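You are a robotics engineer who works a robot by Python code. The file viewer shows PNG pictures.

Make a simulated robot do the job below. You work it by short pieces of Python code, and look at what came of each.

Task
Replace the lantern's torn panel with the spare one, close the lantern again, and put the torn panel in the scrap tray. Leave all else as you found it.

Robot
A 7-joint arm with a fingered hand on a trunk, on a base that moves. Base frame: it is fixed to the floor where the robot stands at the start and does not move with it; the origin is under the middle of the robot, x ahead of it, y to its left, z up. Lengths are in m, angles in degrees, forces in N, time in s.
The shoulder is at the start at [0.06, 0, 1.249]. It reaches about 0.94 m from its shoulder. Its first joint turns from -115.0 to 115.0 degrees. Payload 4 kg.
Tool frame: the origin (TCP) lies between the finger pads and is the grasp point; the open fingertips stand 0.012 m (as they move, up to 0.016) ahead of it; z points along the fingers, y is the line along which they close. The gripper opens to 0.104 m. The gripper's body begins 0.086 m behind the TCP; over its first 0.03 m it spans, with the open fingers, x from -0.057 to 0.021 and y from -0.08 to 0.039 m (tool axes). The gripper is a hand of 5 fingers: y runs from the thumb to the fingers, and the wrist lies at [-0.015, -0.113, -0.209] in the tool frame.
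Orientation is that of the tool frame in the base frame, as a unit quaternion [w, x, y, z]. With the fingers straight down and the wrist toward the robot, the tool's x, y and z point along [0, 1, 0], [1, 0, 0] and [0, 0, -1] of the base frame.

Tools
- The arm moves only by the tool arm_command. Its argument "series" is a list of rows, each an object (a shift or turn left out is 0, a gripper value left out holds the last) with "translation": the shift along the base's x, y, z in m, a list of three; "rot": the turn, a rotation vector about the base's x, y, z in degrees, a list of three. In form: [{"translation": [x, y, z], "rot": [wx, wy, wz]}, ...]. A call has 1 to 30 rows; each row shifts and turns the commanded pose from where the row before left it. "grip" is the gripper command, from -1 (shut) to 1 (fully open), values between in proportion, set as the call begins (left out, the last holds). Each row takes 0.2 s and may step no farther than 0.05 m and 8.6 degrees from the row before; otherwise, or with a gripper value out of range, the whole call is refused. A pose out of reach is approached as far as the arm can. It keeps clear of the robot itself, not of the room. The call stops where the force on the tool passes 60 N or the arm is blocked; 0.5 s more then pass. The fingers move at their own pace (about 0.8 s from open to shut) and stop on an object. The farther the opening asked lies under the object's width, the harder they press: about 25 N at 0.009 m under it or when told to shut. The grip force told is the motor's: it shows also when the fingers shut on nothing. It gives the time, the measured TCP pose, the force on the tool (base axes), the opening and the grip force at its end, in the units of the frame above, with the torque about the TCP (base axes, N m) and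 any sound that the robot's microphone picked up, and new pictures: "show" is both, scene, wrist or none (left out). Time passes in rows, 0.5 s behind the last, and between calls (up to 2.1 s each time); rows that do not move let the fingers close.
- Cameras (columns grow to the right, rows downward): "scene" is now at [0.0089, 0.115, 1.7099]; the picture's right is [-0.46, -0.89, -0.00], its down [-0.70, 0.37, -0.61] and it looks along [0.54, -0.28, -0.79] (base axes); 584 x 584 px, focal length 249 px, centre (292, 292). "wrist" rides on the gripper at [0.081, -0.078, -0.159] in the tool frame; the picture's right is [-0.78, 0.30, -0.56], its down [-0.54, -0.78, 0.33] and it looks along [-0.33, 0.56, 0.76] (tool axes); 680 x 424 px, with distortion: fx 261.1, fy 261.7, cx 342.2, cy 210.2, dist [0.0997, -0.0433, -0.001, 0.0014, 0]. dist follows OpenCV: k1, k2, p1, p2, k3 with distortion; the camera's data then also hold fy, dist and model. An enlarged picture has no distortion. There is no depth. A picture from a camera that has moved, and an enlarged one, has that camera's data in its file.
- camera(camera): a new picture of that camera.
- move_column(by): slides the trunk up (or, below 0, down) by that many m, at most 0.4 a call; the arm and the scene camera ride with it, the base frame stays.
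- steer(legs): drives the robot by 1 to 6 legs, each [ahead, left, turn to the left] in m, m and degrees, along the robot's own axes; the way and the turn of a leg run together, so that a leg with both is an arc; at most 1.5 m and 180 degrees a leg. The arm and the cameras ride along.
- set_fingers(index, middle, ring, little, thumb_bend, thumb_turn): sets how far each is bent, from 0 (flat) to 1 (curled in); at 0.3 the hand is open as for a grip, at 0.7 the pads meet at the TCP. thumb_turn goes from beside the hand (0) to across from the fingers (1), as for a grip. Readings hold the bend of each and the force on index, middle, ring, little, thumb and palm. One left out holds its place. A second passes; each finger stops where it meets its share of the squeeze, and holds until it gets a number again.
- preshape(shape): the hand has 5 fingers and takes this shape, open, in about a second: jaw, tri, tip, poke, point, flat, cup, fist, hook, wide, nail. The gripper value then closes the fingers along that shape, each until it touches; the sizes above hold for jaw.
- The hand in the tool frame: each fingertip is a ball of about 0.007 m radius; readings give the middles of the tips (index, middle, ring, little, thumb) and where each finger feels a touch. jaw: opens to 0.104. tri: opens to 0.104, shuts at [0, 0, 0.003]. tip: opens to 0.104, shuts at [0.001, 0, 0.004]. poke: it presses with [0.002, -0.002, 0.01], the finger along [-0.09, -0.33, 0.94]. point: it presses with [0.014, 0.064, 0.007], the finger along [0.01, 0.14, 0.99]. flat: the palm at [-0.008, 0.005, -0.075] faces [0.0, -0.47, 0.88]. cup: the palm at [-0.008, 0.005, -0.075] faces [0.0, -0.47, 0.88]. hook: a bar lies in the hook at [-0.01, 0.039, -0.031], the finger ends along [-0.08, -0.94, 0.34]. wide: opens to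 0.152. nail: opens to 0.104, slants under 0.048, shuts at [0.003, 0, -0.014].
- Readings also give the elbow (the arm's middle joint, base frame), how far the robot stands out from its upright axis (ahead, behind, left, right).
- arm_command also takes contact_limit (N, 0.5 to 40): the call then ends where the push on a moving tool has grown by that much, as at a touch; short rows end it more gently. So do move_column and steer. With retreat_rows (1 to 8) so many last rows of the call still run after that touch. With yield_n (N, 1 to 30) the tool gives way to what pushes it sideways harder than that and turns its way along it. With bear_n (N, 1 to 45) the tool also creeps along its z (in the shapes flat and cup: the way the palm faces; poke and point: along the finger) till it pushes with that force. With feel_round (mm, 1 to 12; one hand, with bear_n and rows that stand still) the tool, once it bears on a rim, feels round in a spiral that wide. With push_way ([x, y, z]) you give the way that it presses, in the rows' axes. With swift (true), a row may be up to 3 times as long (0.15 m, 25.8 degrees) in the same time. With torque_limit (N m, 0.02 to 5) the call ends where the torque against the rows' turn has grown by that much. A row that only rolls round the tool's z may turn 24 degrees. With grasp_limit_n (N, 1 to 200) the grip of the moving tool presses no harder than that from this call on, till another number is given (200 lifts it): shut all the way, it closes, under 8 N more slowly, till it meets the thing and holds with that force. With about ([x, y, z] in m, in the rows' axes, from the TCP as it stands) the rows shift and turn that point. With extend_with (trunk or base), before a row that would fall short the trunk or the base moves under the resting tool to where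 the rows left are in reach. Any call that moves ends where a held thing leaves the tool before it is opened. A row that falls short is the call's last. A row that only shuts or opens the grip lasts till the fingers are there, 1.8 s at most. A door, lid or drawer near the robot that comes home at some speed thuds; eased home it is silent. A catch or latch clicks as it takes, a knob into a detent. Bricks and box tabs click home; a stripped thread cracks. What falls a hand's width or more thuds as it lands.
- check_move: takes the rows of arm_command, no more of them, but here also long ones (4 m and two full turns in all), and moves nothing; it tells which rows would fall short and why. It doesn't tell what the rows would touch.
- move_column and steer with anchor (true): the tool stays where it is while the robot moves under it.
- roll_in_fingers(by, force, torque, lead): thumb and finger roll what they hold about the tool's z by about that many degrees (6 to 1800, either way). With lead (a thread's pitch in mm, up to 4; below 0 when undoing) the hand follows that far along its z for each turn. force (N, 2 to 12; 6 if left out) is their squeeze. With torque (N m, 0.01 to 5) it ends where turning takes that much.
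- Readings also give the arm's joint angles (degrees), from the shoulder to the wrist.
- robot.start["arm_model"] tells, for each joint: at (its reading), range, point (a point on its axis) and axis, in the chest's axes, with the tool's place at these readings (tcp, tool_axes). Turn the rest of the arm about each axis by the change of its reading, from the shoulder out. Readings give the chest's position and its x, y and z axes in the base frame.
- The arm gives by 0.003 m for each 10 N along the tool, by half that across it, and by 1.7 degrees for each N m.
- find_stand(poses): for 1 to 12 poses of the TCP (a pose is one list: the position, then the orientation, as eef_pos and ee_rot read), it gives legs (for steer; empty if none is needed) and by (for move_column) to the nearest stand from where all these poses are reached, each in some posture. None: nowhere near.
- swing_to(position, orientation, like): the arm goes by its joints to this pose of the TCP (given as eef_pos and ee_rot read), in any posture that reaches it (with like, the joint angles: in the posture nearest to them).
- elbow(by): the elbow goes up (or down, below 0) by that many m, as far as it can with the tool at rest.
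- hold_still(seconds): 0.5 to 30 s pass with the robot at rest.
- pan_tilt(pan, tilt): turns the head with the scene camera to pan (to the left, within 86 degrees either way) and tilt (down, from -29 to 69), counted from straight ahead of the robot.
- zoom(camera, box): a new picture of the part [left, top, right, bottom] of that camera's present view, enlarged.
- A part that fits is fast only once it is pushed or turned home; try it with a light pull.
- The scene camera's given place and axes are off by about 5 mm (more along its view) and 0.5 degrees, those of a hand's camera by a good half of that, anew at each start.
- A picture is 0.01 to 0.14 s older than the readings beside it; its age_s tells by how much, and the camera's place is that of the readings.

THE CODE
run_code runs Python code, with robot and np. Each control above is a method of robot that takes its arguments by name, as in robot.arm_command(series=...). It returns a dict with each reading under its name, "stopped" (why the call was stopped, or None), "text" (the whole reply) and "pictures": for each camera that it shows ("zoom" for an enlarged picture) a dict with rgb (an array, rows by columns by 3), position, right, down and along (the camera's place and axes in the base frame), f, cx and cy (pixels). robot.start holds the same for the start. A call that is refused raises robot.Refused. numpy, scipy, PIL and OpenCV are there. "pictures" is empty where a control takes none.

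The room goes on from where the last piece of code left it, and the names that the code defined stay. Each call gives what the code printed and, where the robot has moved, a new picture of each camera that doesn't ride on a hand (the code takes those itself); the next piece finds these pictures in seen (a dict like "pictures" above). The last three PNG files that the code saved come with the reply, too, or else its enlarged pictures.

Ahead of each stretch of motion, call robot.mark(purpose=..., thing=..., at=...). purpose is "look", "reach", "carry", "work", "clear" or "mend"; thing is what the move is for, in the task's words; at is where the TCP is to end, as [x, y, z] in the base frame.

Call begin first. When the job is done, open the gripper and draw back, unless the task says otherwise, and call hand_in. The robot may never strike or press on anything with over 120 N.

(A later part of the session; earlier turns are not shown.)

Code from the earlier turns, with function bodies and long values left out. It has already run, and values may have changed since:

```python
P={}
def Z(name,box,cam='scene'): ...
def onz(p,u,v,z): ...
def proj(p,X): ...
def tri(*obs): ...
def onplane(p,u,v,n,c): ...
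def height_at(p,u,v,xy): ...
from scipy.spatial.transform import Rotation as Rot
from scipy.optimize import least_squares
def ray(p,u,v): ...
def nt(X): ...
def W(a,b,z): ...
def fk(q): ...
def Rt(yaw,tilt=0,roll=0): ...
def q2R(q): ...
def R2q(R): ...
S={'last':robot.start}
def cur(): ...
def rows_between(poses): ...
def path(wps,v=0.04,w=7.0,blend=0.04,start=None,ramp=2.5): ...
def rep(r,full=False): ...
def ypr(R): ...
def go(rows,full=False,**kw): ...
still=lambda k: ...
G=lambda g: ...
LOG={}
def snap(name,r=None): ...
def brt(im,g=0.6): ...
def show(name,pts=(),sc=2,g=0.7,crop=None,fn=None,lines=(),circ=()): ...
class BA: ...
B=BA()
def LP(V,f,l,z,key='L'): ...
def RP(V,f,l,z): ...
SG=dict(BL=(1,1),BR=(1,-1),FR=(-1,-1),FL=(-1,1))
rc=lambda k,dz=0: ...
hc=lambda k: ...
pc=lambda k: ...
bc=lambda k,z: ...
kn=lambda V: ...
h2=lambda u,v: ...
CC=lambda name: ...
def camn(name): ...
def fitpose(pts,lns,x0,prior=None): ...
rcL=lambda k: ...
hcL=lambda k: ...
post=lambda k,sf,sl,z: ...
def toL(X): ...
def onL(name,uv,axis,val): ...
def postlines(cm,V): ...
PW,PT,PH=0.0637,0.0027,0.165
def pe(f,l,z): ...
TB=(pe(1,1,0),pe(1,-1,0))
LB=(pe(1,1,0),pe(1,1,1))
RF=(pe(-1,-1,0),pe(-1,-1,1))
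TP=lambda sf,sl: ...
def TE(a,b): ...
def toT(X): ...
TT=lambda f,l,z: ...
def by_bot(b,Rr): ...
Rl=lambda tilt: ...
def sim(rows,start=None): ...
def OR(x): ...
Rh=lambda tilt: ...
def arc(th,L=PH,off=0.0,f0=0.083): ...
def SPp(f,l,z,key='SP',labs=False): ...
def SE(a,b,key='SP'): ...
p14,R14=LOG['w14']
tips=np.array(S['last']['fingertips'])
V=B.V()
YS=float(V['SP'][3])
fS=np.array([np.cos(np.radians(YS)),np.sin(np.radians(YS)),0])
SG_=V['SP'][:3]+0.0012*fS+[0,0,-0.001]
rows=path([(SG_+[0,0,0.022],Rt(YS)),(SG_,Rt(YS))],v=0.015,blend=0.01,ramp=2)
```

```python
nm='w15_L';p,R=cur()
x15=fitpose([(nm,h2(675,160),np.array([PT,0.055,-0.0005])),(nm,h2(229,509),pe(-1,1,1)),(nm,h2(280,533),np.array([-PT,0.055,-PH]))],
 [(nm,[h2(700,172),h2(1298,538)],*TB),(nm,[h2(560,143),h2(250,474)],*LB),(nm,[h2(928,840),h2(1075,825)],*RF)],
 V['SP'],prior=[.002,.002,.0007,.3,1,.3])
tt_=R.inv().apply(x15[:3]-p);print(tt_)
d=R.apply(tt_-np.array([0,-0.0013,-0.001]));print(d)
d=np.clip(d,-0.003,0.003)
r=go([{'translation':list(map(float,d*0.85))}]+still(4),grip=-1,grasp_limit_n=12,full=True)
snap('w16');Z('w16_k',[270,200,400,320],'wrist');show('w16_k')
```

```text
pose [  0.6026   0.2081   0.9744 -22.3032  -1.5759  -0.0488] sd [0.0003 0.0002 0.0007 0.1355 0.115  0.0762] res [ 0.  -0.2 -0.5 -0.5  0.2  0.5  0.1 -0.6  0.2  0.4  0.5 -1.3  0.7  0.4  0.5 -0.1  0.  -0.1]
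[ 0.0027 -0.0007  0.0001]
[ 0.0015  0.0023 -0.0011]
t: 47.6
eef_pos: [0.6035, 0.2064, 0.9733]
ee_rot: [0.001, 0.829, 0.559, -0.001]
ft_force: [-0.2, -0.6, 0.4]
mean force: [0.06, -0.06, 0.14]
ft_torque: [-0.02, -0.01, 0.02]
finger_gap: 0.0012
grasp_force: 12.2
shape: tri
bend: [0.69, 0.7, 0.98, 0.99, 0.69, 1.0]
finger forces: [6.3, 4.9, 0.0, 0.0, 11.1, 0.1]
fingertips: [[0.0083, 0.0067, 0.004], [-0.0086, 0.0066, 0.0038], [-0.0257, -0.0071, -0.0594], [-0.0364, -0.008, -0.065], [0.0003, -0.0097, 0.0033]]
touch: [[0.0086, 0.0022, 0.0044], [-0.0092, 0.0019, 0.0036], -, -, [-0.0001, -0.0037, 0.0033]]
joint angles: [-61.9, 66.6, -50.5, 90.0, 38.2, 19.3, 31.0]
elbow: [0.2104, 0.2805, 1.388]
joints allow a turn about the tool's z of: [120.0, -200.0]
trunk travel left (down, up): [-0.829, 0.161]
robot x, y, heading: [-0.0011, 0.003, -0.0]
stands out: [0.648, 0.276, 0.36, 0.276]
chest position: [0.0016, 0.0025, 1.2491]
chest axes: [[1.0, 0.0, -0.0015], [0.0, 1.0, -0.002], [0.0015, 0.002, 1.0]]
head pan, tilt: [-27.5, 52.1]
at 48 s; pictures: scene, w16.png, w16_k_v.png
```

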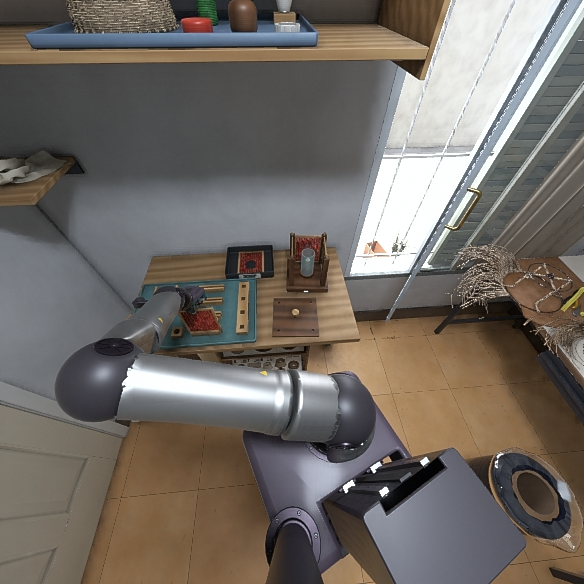

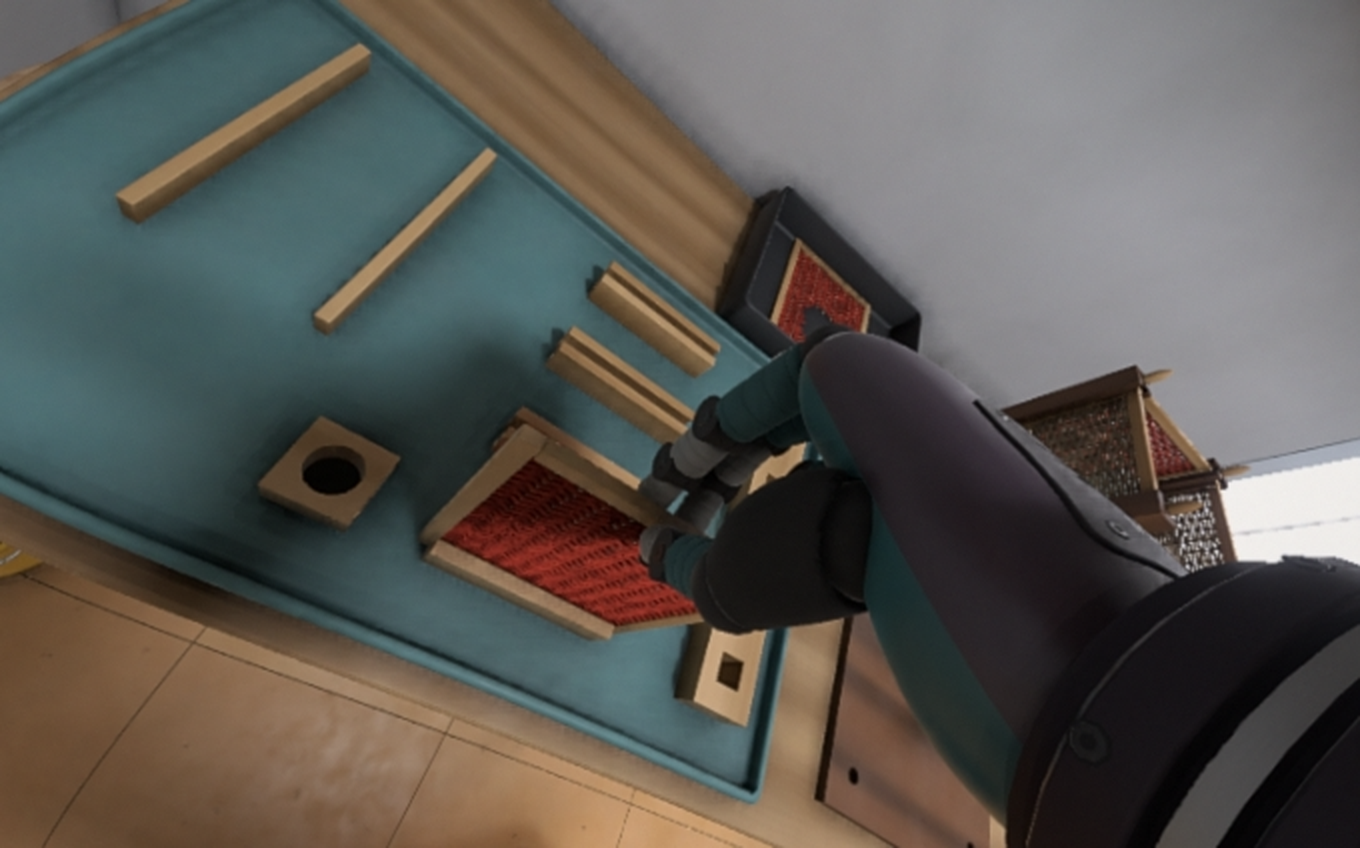

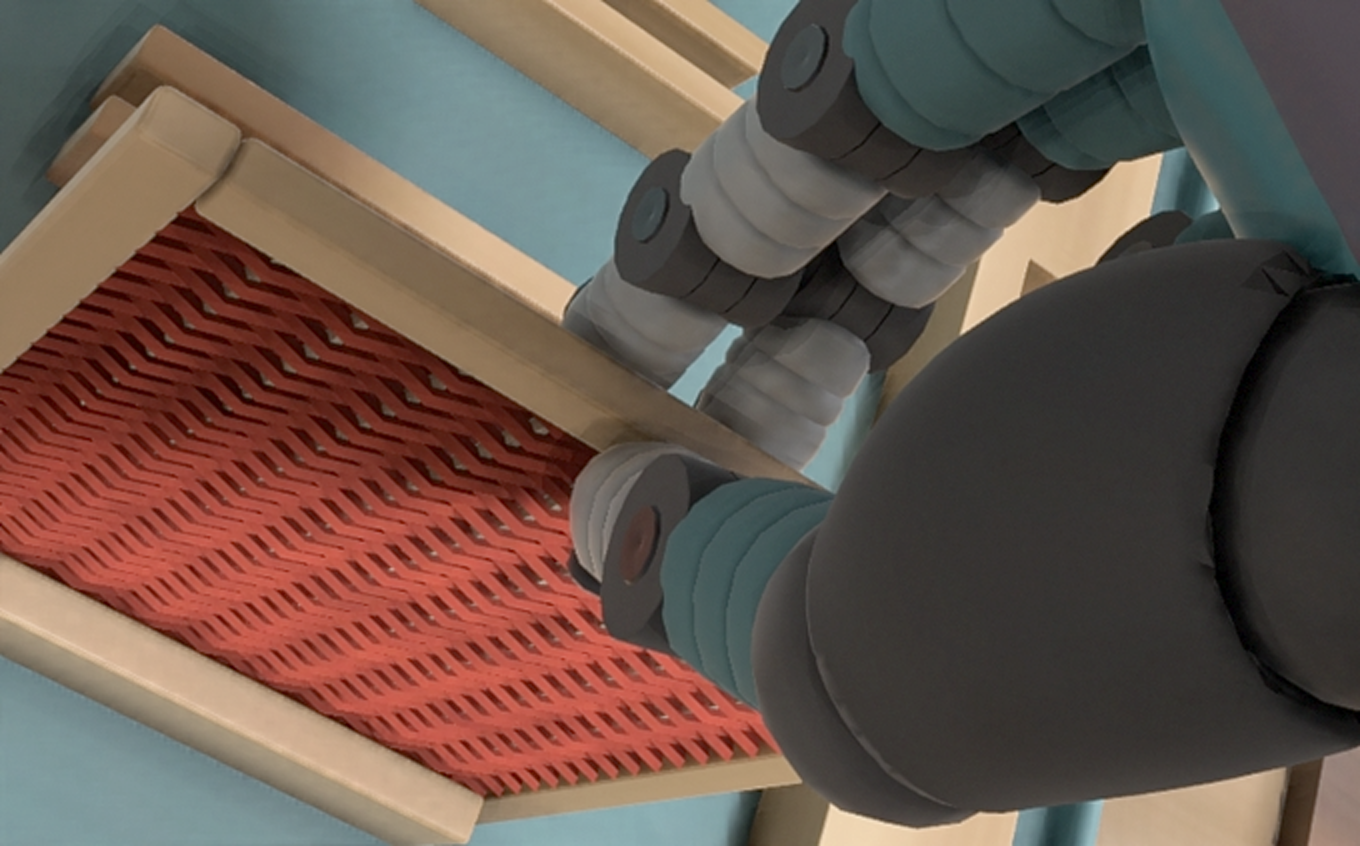

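```python
V=B.V();YL=float(V['L'][2])
fw=np.array([np.cos(np.radians(YL)),np.sin(np.radians(YL)),0]);lf=np.array([-fw[1],fw[0],0])
robot.mark(purpose='carry',thing="spare panel",at=list(map(float,LP(V,-0.0685,0,0.9953))))
p,R=cur()
Rins=Rt(YL,1.0,0)
H=LP(V,-0.0685,-0.001,1.196)
rows=path([(p+[0,0,0.075],R),(W(0.54,0.30,1.22),Rt(-24,0.5)),(LP(V,-0.075,0.02,1.225),Rins),(H,Rins)],v=0.038,blend=0.03,ramp=4.5)
for pp,RR in sim(rows): print(nt(pp).round(3),ypr(RR))
print(robot.check_move(series=rows)['text'])
r=go(rows,full=True)
snap('w17')
```

```text
[0.476 0.425 0.981] [-22.02   0.03  -0.16]
[0.476 0.425 0.998] [-22.02   0.03  -0.16]
[0.476 0.425 1.022] [-22.02   0.03  -0.16]
[0.479 0.418 1.054] [-22.13   0.06  -0.15]
[0.489 0.399 1.083] [-22.42   0.13  -0.13]
[0.499 0.379 1.112] [-22.75   0.2   -0.1 ]
[0.51  0.358 1.14 ] [-23.08   0.28  -0.08]
[0.521 0.338 1.168] [-23.4    0.36  -0.05]
[0.531 0.317 1.197] [-23.73   0.44  -0.02]
[0.544 0.29  1.217] [-24.12   0.51  -0.  ]
[0.56  0.258 1.221] [-24.55   0.57  -0.  ]
[0.576 0.224 1.221] [-24.97   0.63  -0.  ]
[0.591 0.191 1.222] [-25.4    0.69  -0.  ]
[0.607 0.158 1.222] [-25.82   0.75  -0.  ]
[0.623 0.125 1.223] [-26.25   0.81  -0.  ]
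[0.638 0.092 1.224] [-26.67   0.86  -0.  ]
[0.654 0.059 1.224] [-27.1    0.92  -0.  ]
[0.668 0.029 1.223] [-27.46   0.97  -0.  ]
[0.676 0.008 1.214] [-27.64   1.    -0.  ]
[ 0.679 -0.002  1.202] [-27.67   1.     0.  ]
[ 0.68  -0.007  1.196] [-27.67   1.     0.  ]
every row is in reach
fingertips at the last pose, as now bent (base frame): [[0.634, -0.265, 1.191], [0.625, -0.281, 1.191], [0.604, -0.288, 1.255], [0.598, -0.298, 1.26], [0.615, -0.266, 1.192]]
t: 53.0
eef_pos: [0.6236, -0.2687, 1.194]
ee_rot: [0.005, 0.857, 0.515, 0.007]
ft_force: [0.4, -0.1, -0.5]
ft_torque: [0.0, 0.0, 0.0]
finger_gap: 0.0007
grasp_force: 11.7
shape: tri
bend: [0.69, 0.7, 1.0, 1.0, 0.69, 1.0]
finger forces: [6.4, 5.1, 0.0, 0.0, 11.5, 0.0]
fingertips: [[0.0091, 0.0064, 0.0044], [-0.008, 0.0073, 0.0038], [-0.0253, -0.0039, -0.0656], [-0.0369, -0.0048, -0.0712], [0.0003, -0.0097, 0.0033]]
touch: [[0.0087, 0.0019, 0.0035], [-0.0081, 0.0027, 0.004], -, -, [-0.0003, -0.0042, 0.0024]]
joint angles: [-0.2, 38.1, -41.8, 82.0, 44.6, 34.5, -28.4]
elbow: [0.2753, 0.0009, 1.5242]
joints allow a turn about the tool's z of: [110.0, -110.0]
trunk travel left (down, up): [-0.829, 0.161]
robot x, y, heading: [-0.0011, 0.003, -0.0]
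stands out: [0.665, 0.276, 0.276, 0.335]
chest position: [0.002, 0.0004, 1.2483]
chest axes: [[1.0, 0.0, -0.0017], [0.0, 1.0, -0.0001], [0.0017, 0.0001, 1.0]]
head pan, tilt: [-27.5, 52.1]
at 53 s; pictures: scene, w17.png
```

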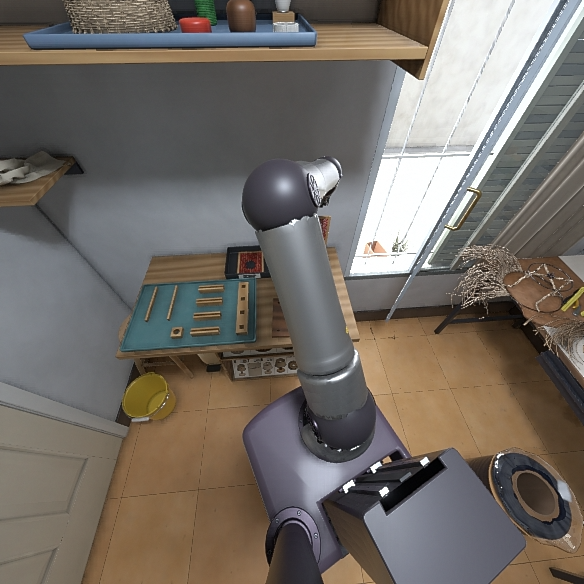

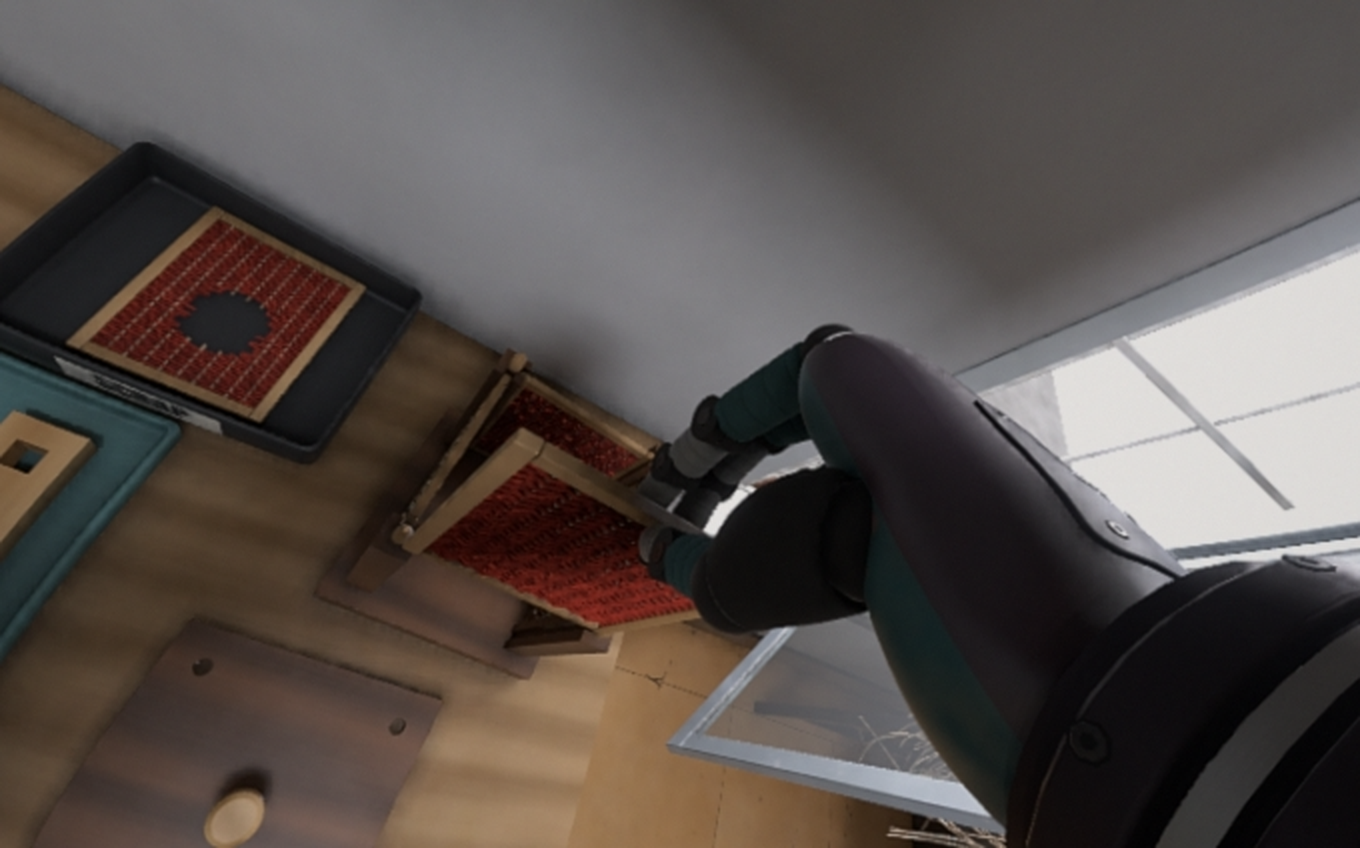

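```python
Z('w17_L',[183,208,283,298],'wrist');Z('w17_R',[245,280,355,348],'wrist');Z('w17_LL',[180,250,240,290],'wrist')
def ov(k,extra=()):
    cm=camn(k);V=B.V()
    show(k,[proj(cm,pc(q)(V))-0.5 for q in SG]+[proj(cm,post(q,a,b,'zp')(V))-0.5 for q in SG for a in (1,-1) for b in (1,-1)]+[proj(cm,X)-0.5 for X in extra])
for k in ('w17_L','w17_R','w17_LL'): ov(k)
```

```text
at 53 s; pictures: w17_L_v.png, w17_R_v.png, w17_LL_v.png
```

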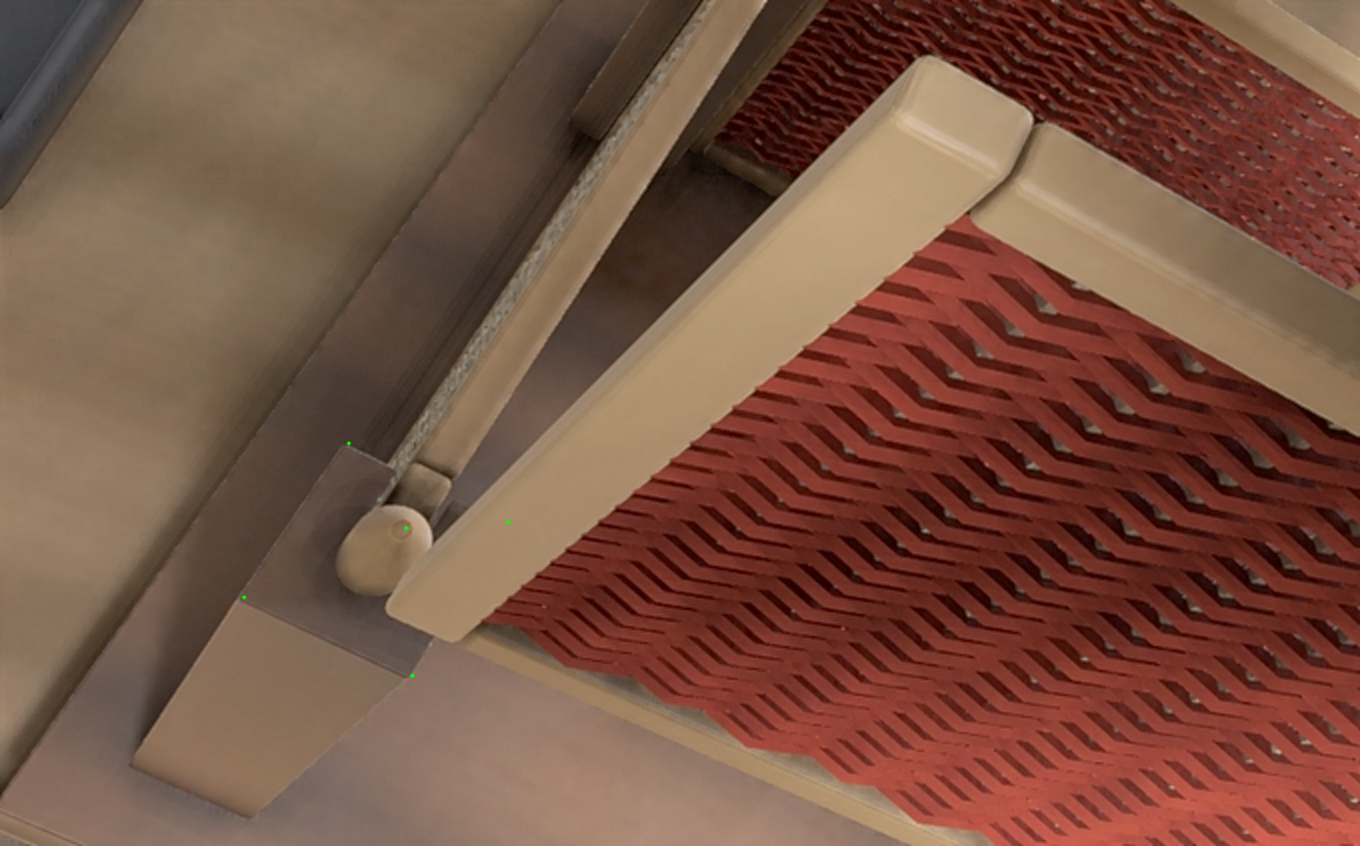

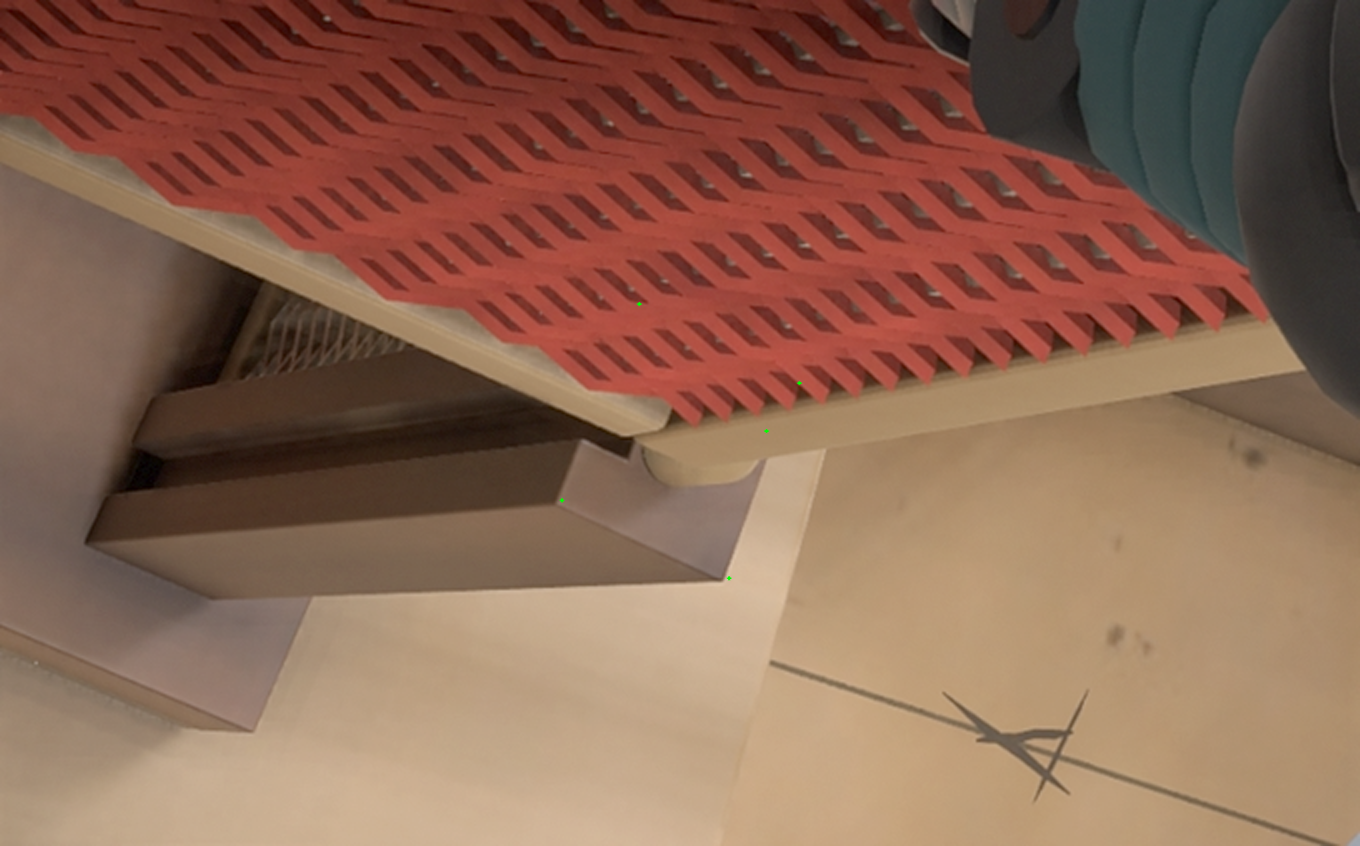

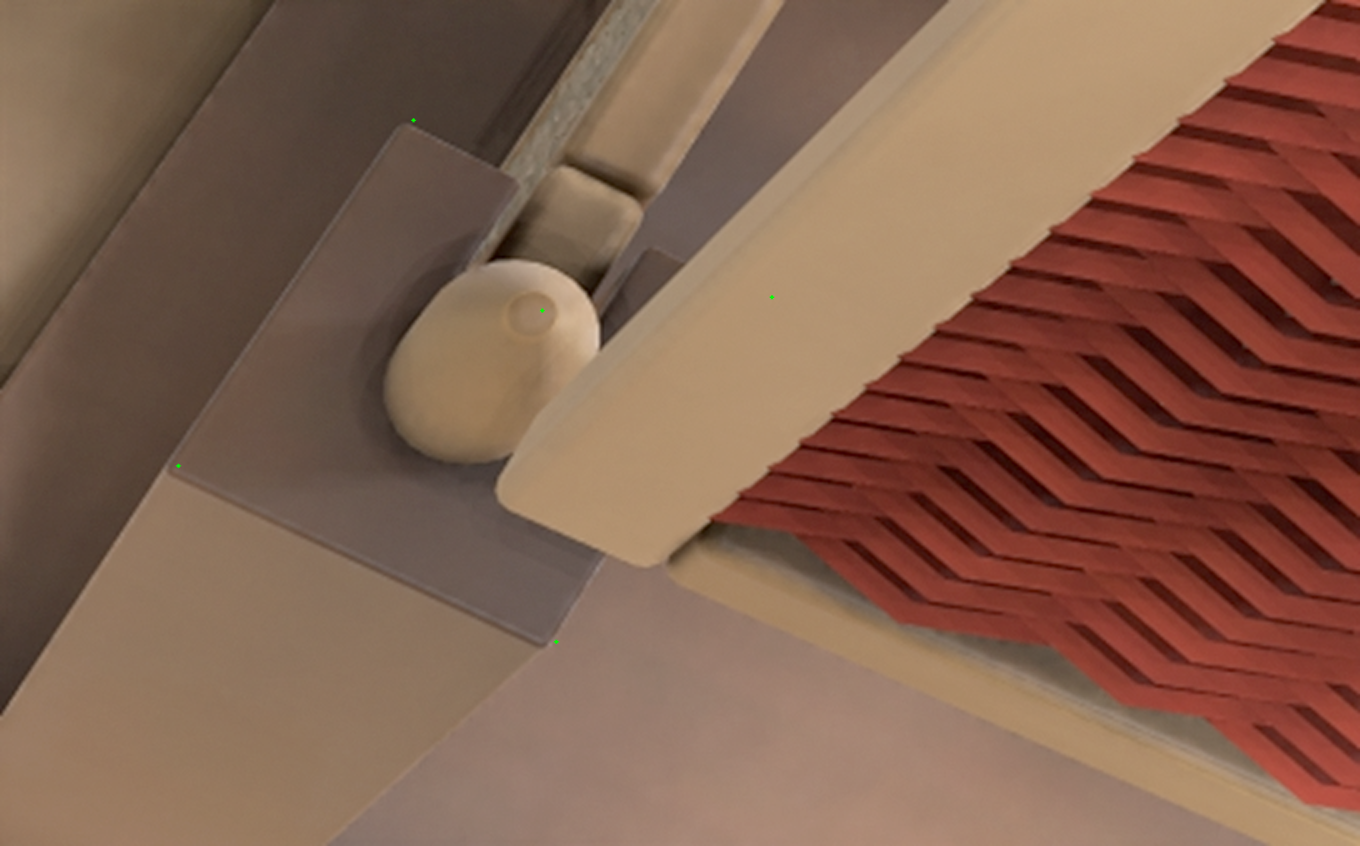

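```python
HW=0.064
eTB=(np.array([0.0029,HW,-0.0006]),np.array([0.0029,-HW,-0.0006]))
eLB=(np.array([0.0022,HW,0]),np.array([0.0022,HW,-PH]))
eBF=(np.array([-0.003,HW,-PH+0.0008]),np.array([-0.003,-HW,-PH+0.0008]))
eRF=(np.array([-0.0029,-HW+0.0005,0]),np.array([-0.0029,-HW+0.0005,-PH]))
def addpanel(key,view,x0,lines,pts=(),tooltop=None):
    B.add(key,x0,[.002,.002,.001,5,5,5])
    T=lambda V,X:V[key][:3]+OR(V[key]).apply(X)
    for nm,uvs,e in lines: B.ln(nm,[h2(*q) for q in uvs],(lambda e:(lambda V:(T(V,e[0]),T(V,e[1]))))(e),1.0,key)
    for nm,uv,X in pts: B.pt(nm,h2(*uv),(lambda X:(lambda V:T(V,X)))(np.array(X)),2.0,key)
def panelrep(key):
    V=B.V();x=V[key]
    print('ypr rel',x[3]-V['L'][2],x[4],x[5],'sd',B.sd[key].round(4))
    for nm,X in (('top',[0,0,0]),('botL',[0,HW,-PH]),('botR',[0,-HW,-PH])): print(nm,toL(x[:3]+OR(x).apply(X)))
B.pt('w17_LL',h2(408,121),post('FL',1,1,'zp'),1.5);B.pt('w17_LL',h2(167,472),post('FL',-1,1,'zp'),1.5);B.pt('w17_LL',h2(546,648),post('FL',-1,-1,'zp'),1.5);B.pt('w17_LL',h2(532,314),pc('FL'),1.5)
B.pt('w17_R',h2(556,504),post('FR',-1,1,'zp'),1);B.pt('w17_R',h2(724,581),post('FR',-1,-1,'zp'),1);B.pt('w17_R',h2(254,732),bc('FR','zb'),1.5)
B.pt('w17_R',h2(85,543),post('FR',-1,1,'zb'),1.5);B.pt('w17_L',h2(131,766),post('FL',-1,1,'zb'),1.5);B.pt('w17_L',h2(250,819),post('FL',-1,-1,'zb'),1.5)
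p,R=cur()
addpanel('P17','w17',np.r_[p+R.apply([0.001,-0.0013,-0.0012]),YL,0,0],
 [('w17_L',[(1060,129),(1345,292)],eTB),('w17_L',[(890,87),(440,539)],eLB),('w17_LL',[(946,0),(560,396)],eLB),('w17_LL',[(690,590),(1265,843)],eBF),('w17_R',[(0,162),(620,435)],eBF),('w17_R',[(700,464),(1300,372)],eRF)],
 [('w17_L',(1037,123),[0.0025,0.055,-0.0008]),('w17_LL',(664,567),[-0.0027,0.055,-PH+0.0008]),('w17_R',(635,437),[-0.0027,-0.055,-PH+0.0008])])
B.solve(2.0);panelrep('P17');B.pr('L','zp','v_w17');print('tcp',toL(p),ypr(R))
```

```text
cost 68.08947479056107 347
w1_fing tip [317. 311.] [20.7  0.7]
w2_k tip [302.  94.] [-1.7 -8.8]
w6_rail tip [502.5  67.5] [-1.4  9.5]
w6_rail tip [568. 112.] [-1.   6.2]
w14_R  [400.  69. 515. 137.] [-2.6  0.2]
w17_R P17 [350. 232. 650. 186.] [ 2.9 -0.8]
ypr rel 1.841021561736401 -2.532145246929379 1.2182102466824891 sd [0.0004 0.0006 0.0008 0.1392 0.0823 0.0779]
top [-0.0696  0.0001  1.1962]
botL [-0.079   0.0673  1.0328]
botR [-0.075  -0.0606  1.0301]
L [  0.6846  -0.302  -27.6761] +- [0.0004 0.0006 0.1001]
zp 1.0002 +- 0.0008
v_w17 [ 0.0001 -0.      0.0001  0.0277  0.0313 -0.0228] +- [0.0003 0.0003 0.0003 0.0517 0.0548 0.0553]
tcp [-0.0695  0.0012  1.194 ] [-28.     0.9    0.39]
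at 53 s; pictures: none, as the robot has not moved
```

```python
from scipy.ndimage import map_coordinates,gaussian_filter
def edge(name,a,b,w=3.5,N=30,K=4,sig=0.8):
    """refine the straight edge from a to b (continuous px); returns K points on it"""
    im=gaussian_filter(np.sqrt(P[name]['rgb'].astype(float)),(sig,sig,0));a=np.array(a,float);b=np.array(b,float)
    d=(b-a)/np.linalg.norm(b-a);nn=np.array([-d[1],d[0]]);ss=np.linspace(0,1,N);os_=np.arange(-w,w+0.01,0.1);out=[]
    for s in ss:
        c0=a+(b-a)*s;prof=0
        for al in (-2,-1,0,1,2):
            q=c0[None]+os_[:,None]*nn+al*d-0.5
            prof=prof+np.stack([map_coordinates(im[...,ch],[q[:,1],q[:,0]],order=1,mode='nearest') for ch in range(3)],1)
        g=np.linalg.norm(np.gradient(gaussian_filter(prof,(4,0),mode='nearest'),axis=0),axis=1);out.append(os_[g.argmax()])
    out=np.array(out);r=least_squares(lambda x:x[0]+x[1]*ss-out,[np.median(out),0],loss='cauchy',f_scale=0.3)
    print(name,'offs',r.x[0].round(2),(r.x[0]+r.x[1]).round(2),'mad',np.median(np.abs(r.fun)).round(2))
    return [a+(b-a)*s+nn*(r.x[0]+r.x[1]*s) for s in np.linspace(0,1,K)]
def addpanel2(key,x0,lines,pts=(),sg=0.7):
    B.obs=[o for o in B.obs if o[5]!=key]
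    B.add(key,x0,[.002,.002,.001,5,5,5])
    T=lambda V,X:V[key][:3]+OR(V[key]).apply(X)
    for nm,uvs,e in lines: B.ln(nm,edge(nm,h2(*uvs[0]),h2(*uvs[1]),K=3),(lambda e:(lambda V:(T(V,e[0]),T(V,e[1]))))(e),sg*P[nm]['f']/1400,key)
    for nm,uv,X in pts: B.pt(nm,h2(*uv),(lambda X:(lambda V:T(V,X)))(np.array(X)),2.5,key)
addpanel2('P17',np.r_[p+R.apply([0.001,-0.0013,-0.0012]),YL,0,0],
 [('w17_L',[(1070,135),(1335,287)],eTB),('w17_L',[(870,107),(450,529)],eLB),('w17_LL',[(930,16),(620,335)],eLB),('w17_LL',[(700,594),(1245,834)],eBF),('w17_L',[(490,660),(910,838)],eBF),('w17_R',[(10,166),(600,426)],eBF),('w17_R',[(770,453),(1160,394)],eRF)],
 [('w17_L',(1037,123),[0.0025,0.055,-0.0008]),('w17_LL',(664,567),[-0.0027,0.055,-PH+0.0008]),('w17_R',(635,437),[-0.0027,-0.055,-PH+0.0008])])
B.solve(1.8);panelrep('P17')
```

```text
w17_L offs -1.19 -1.49 mad 0.1
w17_L offs 0.41 0.42 mad 0.02
w17_LL offs -1.41 1.64 mad 0.03
w17_LL offs 0.07 0.06 mad 0.06
w17_L offs 0.06 3.07 mad 0.05
w17_R offs 0.12 0.48 mad 0.05
w17_R offs 2.67 0.03 mad 0.1
cost 63.13270069320237 356
w1_fing tip [317. 311.] [20.7  0.7]
w2_k tip [302.  94.] [-1.7 -8.8]
w6_rail tip [502.5  67.5] [-1.4  9.4]
w6_rail tip [568. 112.] [-1.   6.2]
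w14_R  [400.  69. 515. 137.] [-2.6  0.2]
s14_sp  [ 83.5 248.5] [ 2.9 -0.9]
ypr rel 1.7834257069172246 -2.5982272752091533 1.2561300178838832 sd [0.0004 0.0006 0.0008 0.1292 0.0719 0.0699]
top [-0.0695  0.      1.1962]
botL [-0.079   0.0673  1.0328]
botR [-0.0751 -0.0606  1.03  ]
at 53 s; pictures: none, as the robot has not moved
```

```python
def align(key,ztop,ktilt=1.08,df=0.0,dl=0.0):
    V=B.V();x=V[key];p,R=cur()
    Rg=Rot.from_euler('ZYX',[V['L'][2],-(ktilt-1)*(-x[4]),0],degrees=True)
    dR=Rg*OR(x).inv();top=LP(V,-0.0698+df,dl,ztop)
    return top+dR.apply(p-x[:3]),dR*R
pt_,Rt_=align('P17',1.181)
print(toL(pt_),ypr(Rt_))
p,R=cur()
rows=path([(pt_+[0,0,0.010],Rt_),(pt_,Rt_)],v=0.006,w=1.5,blend=0.003,ramp=1.5);print(len(rows))
r=go(rows);print(toL(cur()[0]))
snap('w18')
Z('w18_L',[183,208,283,298],'wrist');Z('w18_R',[245,270,355,338],'wrist');Z('w18_LL',[185,240,245,280],'wrist')
for k in ('w18_L','w18_R','w18_LL'): ov(k)
```

```text
[-0.0696  0.0011  1.1788] [-29.71   3.75  -0.76]
5
{'t': 54.3, 'eef_pos': [0.6229, -0.2692, 1.1797], 'ft_force': [0.6, 0.2, -0.8], 'ft_torque': [0.04, 0.01, -0.01], 'finger_gap': 0.0003, 'grasp_force': 12.3, 'finger forces': [6.6, 4.8, 0.1, 0.1, 11.3, 0.0], 'stopped': None} ypr [-29.66   3.59  -0.89]
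[-0.0698  0.0004  1.1797]
at 54 s; pictures: scene, w18_L_v.png, w18_R_v.png, w18_LL_v.png
```

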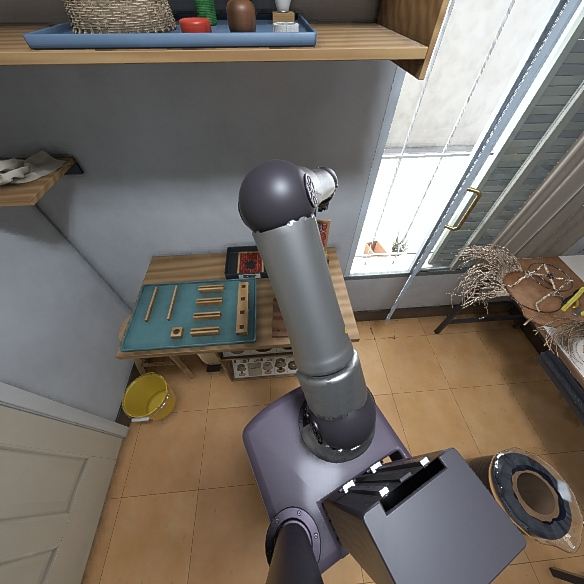

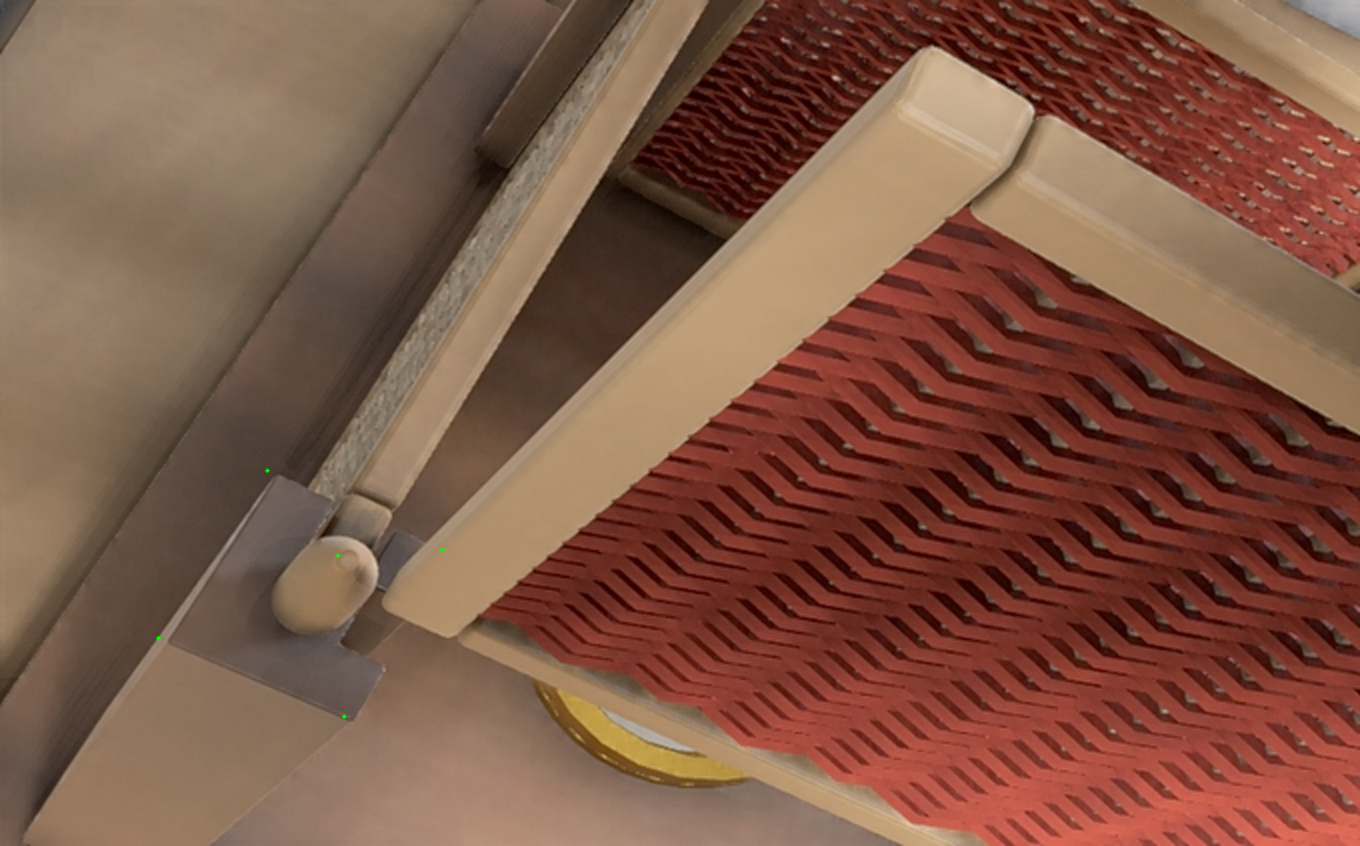

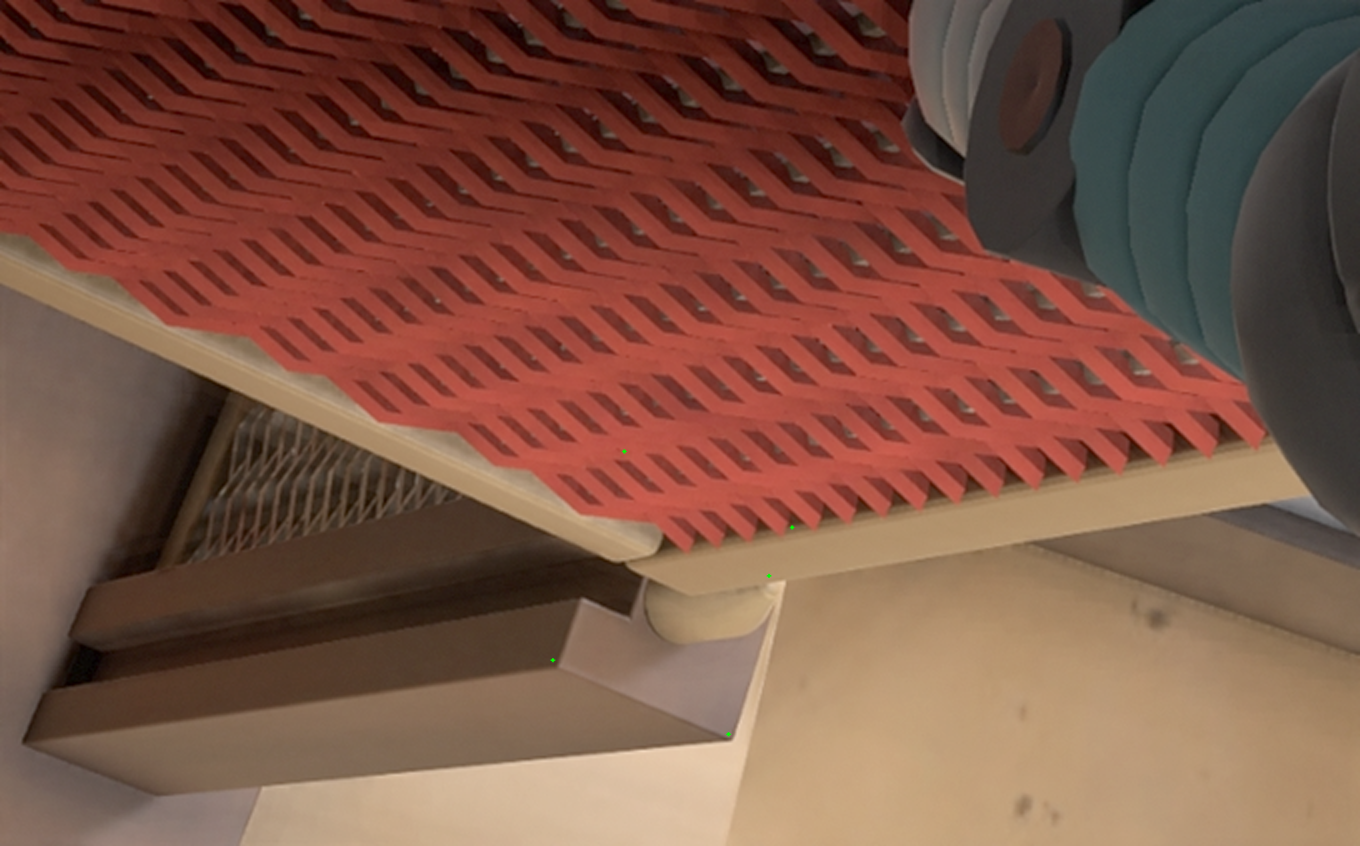

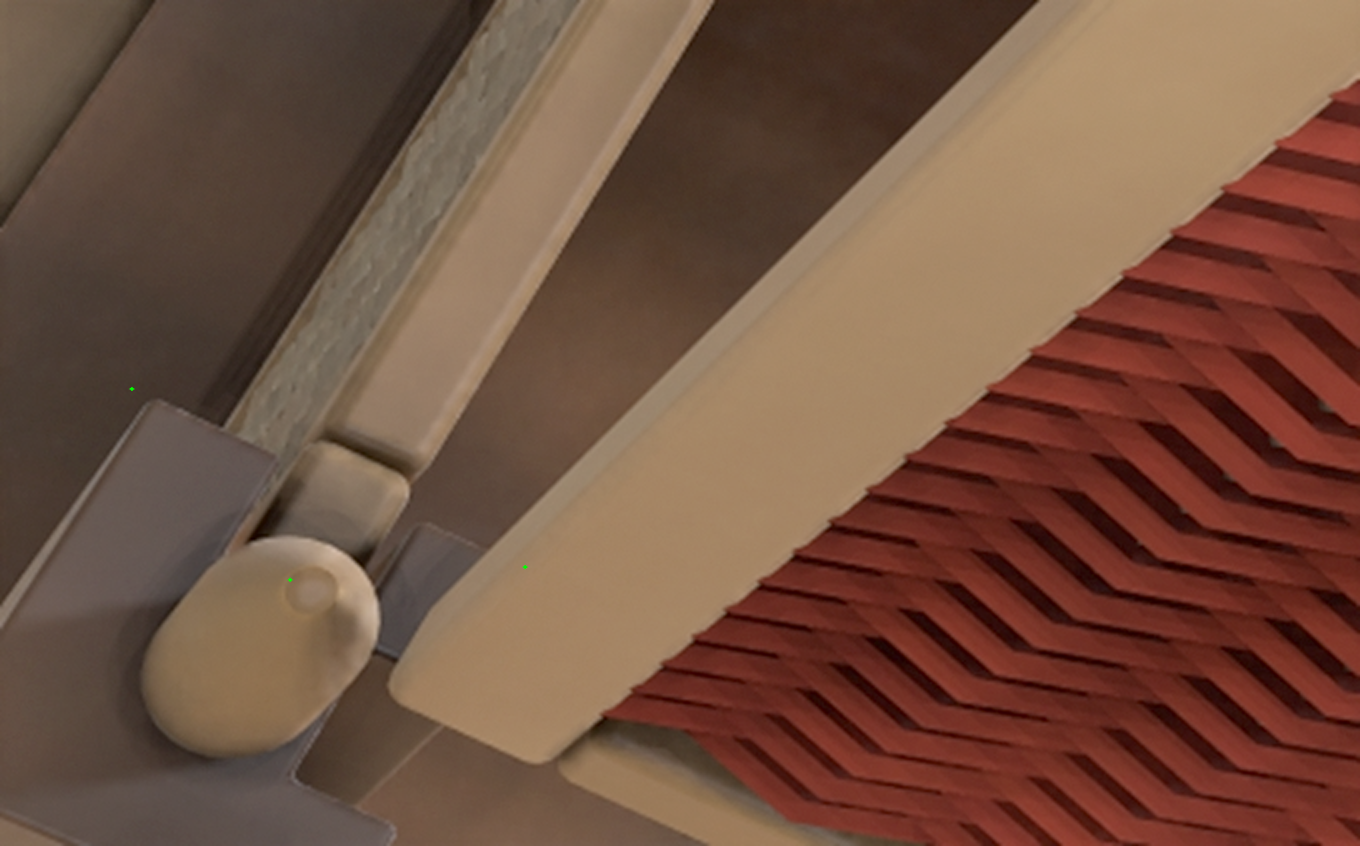

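```python
B.pt('w18_L',h2(274,474),post('FL',1,1,'zp'),1);B.pt('w18_L',h2(168,642),post('FL',-1,1,'zp'),1);B.pt('w18_L',h2(353,721),post('FL',-1,-1,'zp'),1);B.pt('w18_LL',h2(311,590),pc('FL'),1.5)
B.pt('w18_LL',h2(153,397),post('FL',1,1,'zp'),1.5)
B.pt('w18_R',h2(557,666),post('FR',-1,1,'zp'),1);B.pt('w18_R',h2(732,740),post('FR',-1,-1,'zp'),1);B.pt('w18_R',h2(22,742),post('FR',-1,1,'zb'),1.5);B.pt('w18_R',h2(158,795),post('FR',-1,-1,'zb'),1.5)
p,R=cur();p17,R17=LOG['w17'];top_t=R17.inv().apply(B.V()['P17'][:3]-p17);print(top_t)
addpanel2('P18',np.r_[p+R.apply(top_t),YL,0,0],
 [('w18_L',[(1070,126),(1325,273)],eTB),('w18_L',[(870,100),(450,523)],eLB),('w18_LL',[(1020,16),(500,541)],eLB),('w18_L',[(490,658),(880,833)],eBF),('w18_R',[(10,290),(600,556)],eBF),('w18_R',[(800,577),(1280,500)],eRF)],
 [('w18_L',(1037,114),[0.0025,0.055,-0.0008]),('w18_LL',(555,763),[-0.0027,0.055,-PH+0.0008]),('w18_R',(626,565),[-0.0027,-0.055,-PH+0.0008])])
B.solve(1.8);panelrep('P18');B.pr('v_w18')
V=B.V()
print('groove L',[onL('w18_LL',h2(*uv),2,V['zp']) for uv in [(294,777),(398,828),(385,655)]]);print('groove R',[onL('w18_R',h2(*uv),2,V['zp']) for uv in [(581,598),(632,617)]])
```

```text
[-0.0011  0.     -0.0022]
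w18_L offs -0.74 0.47 mad 0.13
w18_L offs 0.5 1.38 mad 0.04
w18_LL offs -1.23 0.53 mad 0.03
w18_L offs -0.06 0.84 mad 0.06
w18_R offs -1.1 -0.03 mad 0.05
w18_R offs 0.89 0.39 mad 0.05
cost 69.21170174986885 410
w1_fing tip [317. 311.] [20.7  0.7]
w2_k tip [302.  94.] [-1.8 -8.8]
w6_rail tip [502.5  67.5] [-1.7  9.5]
w6_rail tip [568. 112.] [-1.3  6.2]
w14_R  [400.  69. 515. 137.] [-2.6  0.1]
s14_sp  [ 83.5 248.5] [ 2.8 -0.9]
ypr rel -0.5647552850943107 0.010163863344252783 0.19740539032293158 sd [0.0004 0.0005 0.0007 0.1354 0.0743 0.0747]
top [-0.07   -0.0004  1.1816]
botL [-0.0694  0.0642  1.0168]
botR [-0.0706 -0.0638  1.0164]
v_w18 [-0.0002 -0.0005 -0.0005  0.0465 -0.058  -0.0612] +- [0.0003 0.0003 0.0004 0.054  0.0577 0.0584]
groove L [array([-0.0735,  0.0646,  1.0004]), array([-0.0738,  0.0588,  1.0004]), array([-0.0661,  0.0639,  1.0004])]
groove R [array([-0.0739, -0.059 ,  1.0004]), array([-0.0736, -0.0652,  1.0004])]
at 54 s; pictures: none, as the robot has not moved
```

```python
rz=lambda a:[0,0,a]
r=go([{'translation':[0,0,-0.004],'rot':rz(0.25)},{'translation':[0,0,-0.005],'rot':rz(0.2)},{'translation':[0,0,-0.004]}]);print(toL(cur()[0]))
snap('w19')
Z('w19_L',[183,208,283,298],'wrist');Z('w19_R',[245,270,355,338],'wrist');Z('w19_LL',[183,250,243,290],'wrist')
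for k in ('w19_L','w19_R','w19_LL'): ov(k)
```

```text
{'t': 55.3, 'eef_pos': [0.6229, -0.2695, 1.1677], 'ft_force': [0.6, 0.1, 0.0], 'ft_torque': [-0.02, 0.02, -0.02], 'finger_gap': 0.0002, 'grasp_force': 11.9, 'finger forces': [6.6, 4.7, 0.0, 0.0, 11.3, 0.0], 'stopped': None} ypr [-29.66   3.59  -0.89]
[-0.0696  0.0001  1.1677]
at 55 s; pictures: scene, w19_L_v.png, w19_R_v.png, w19_LL_v.png
```

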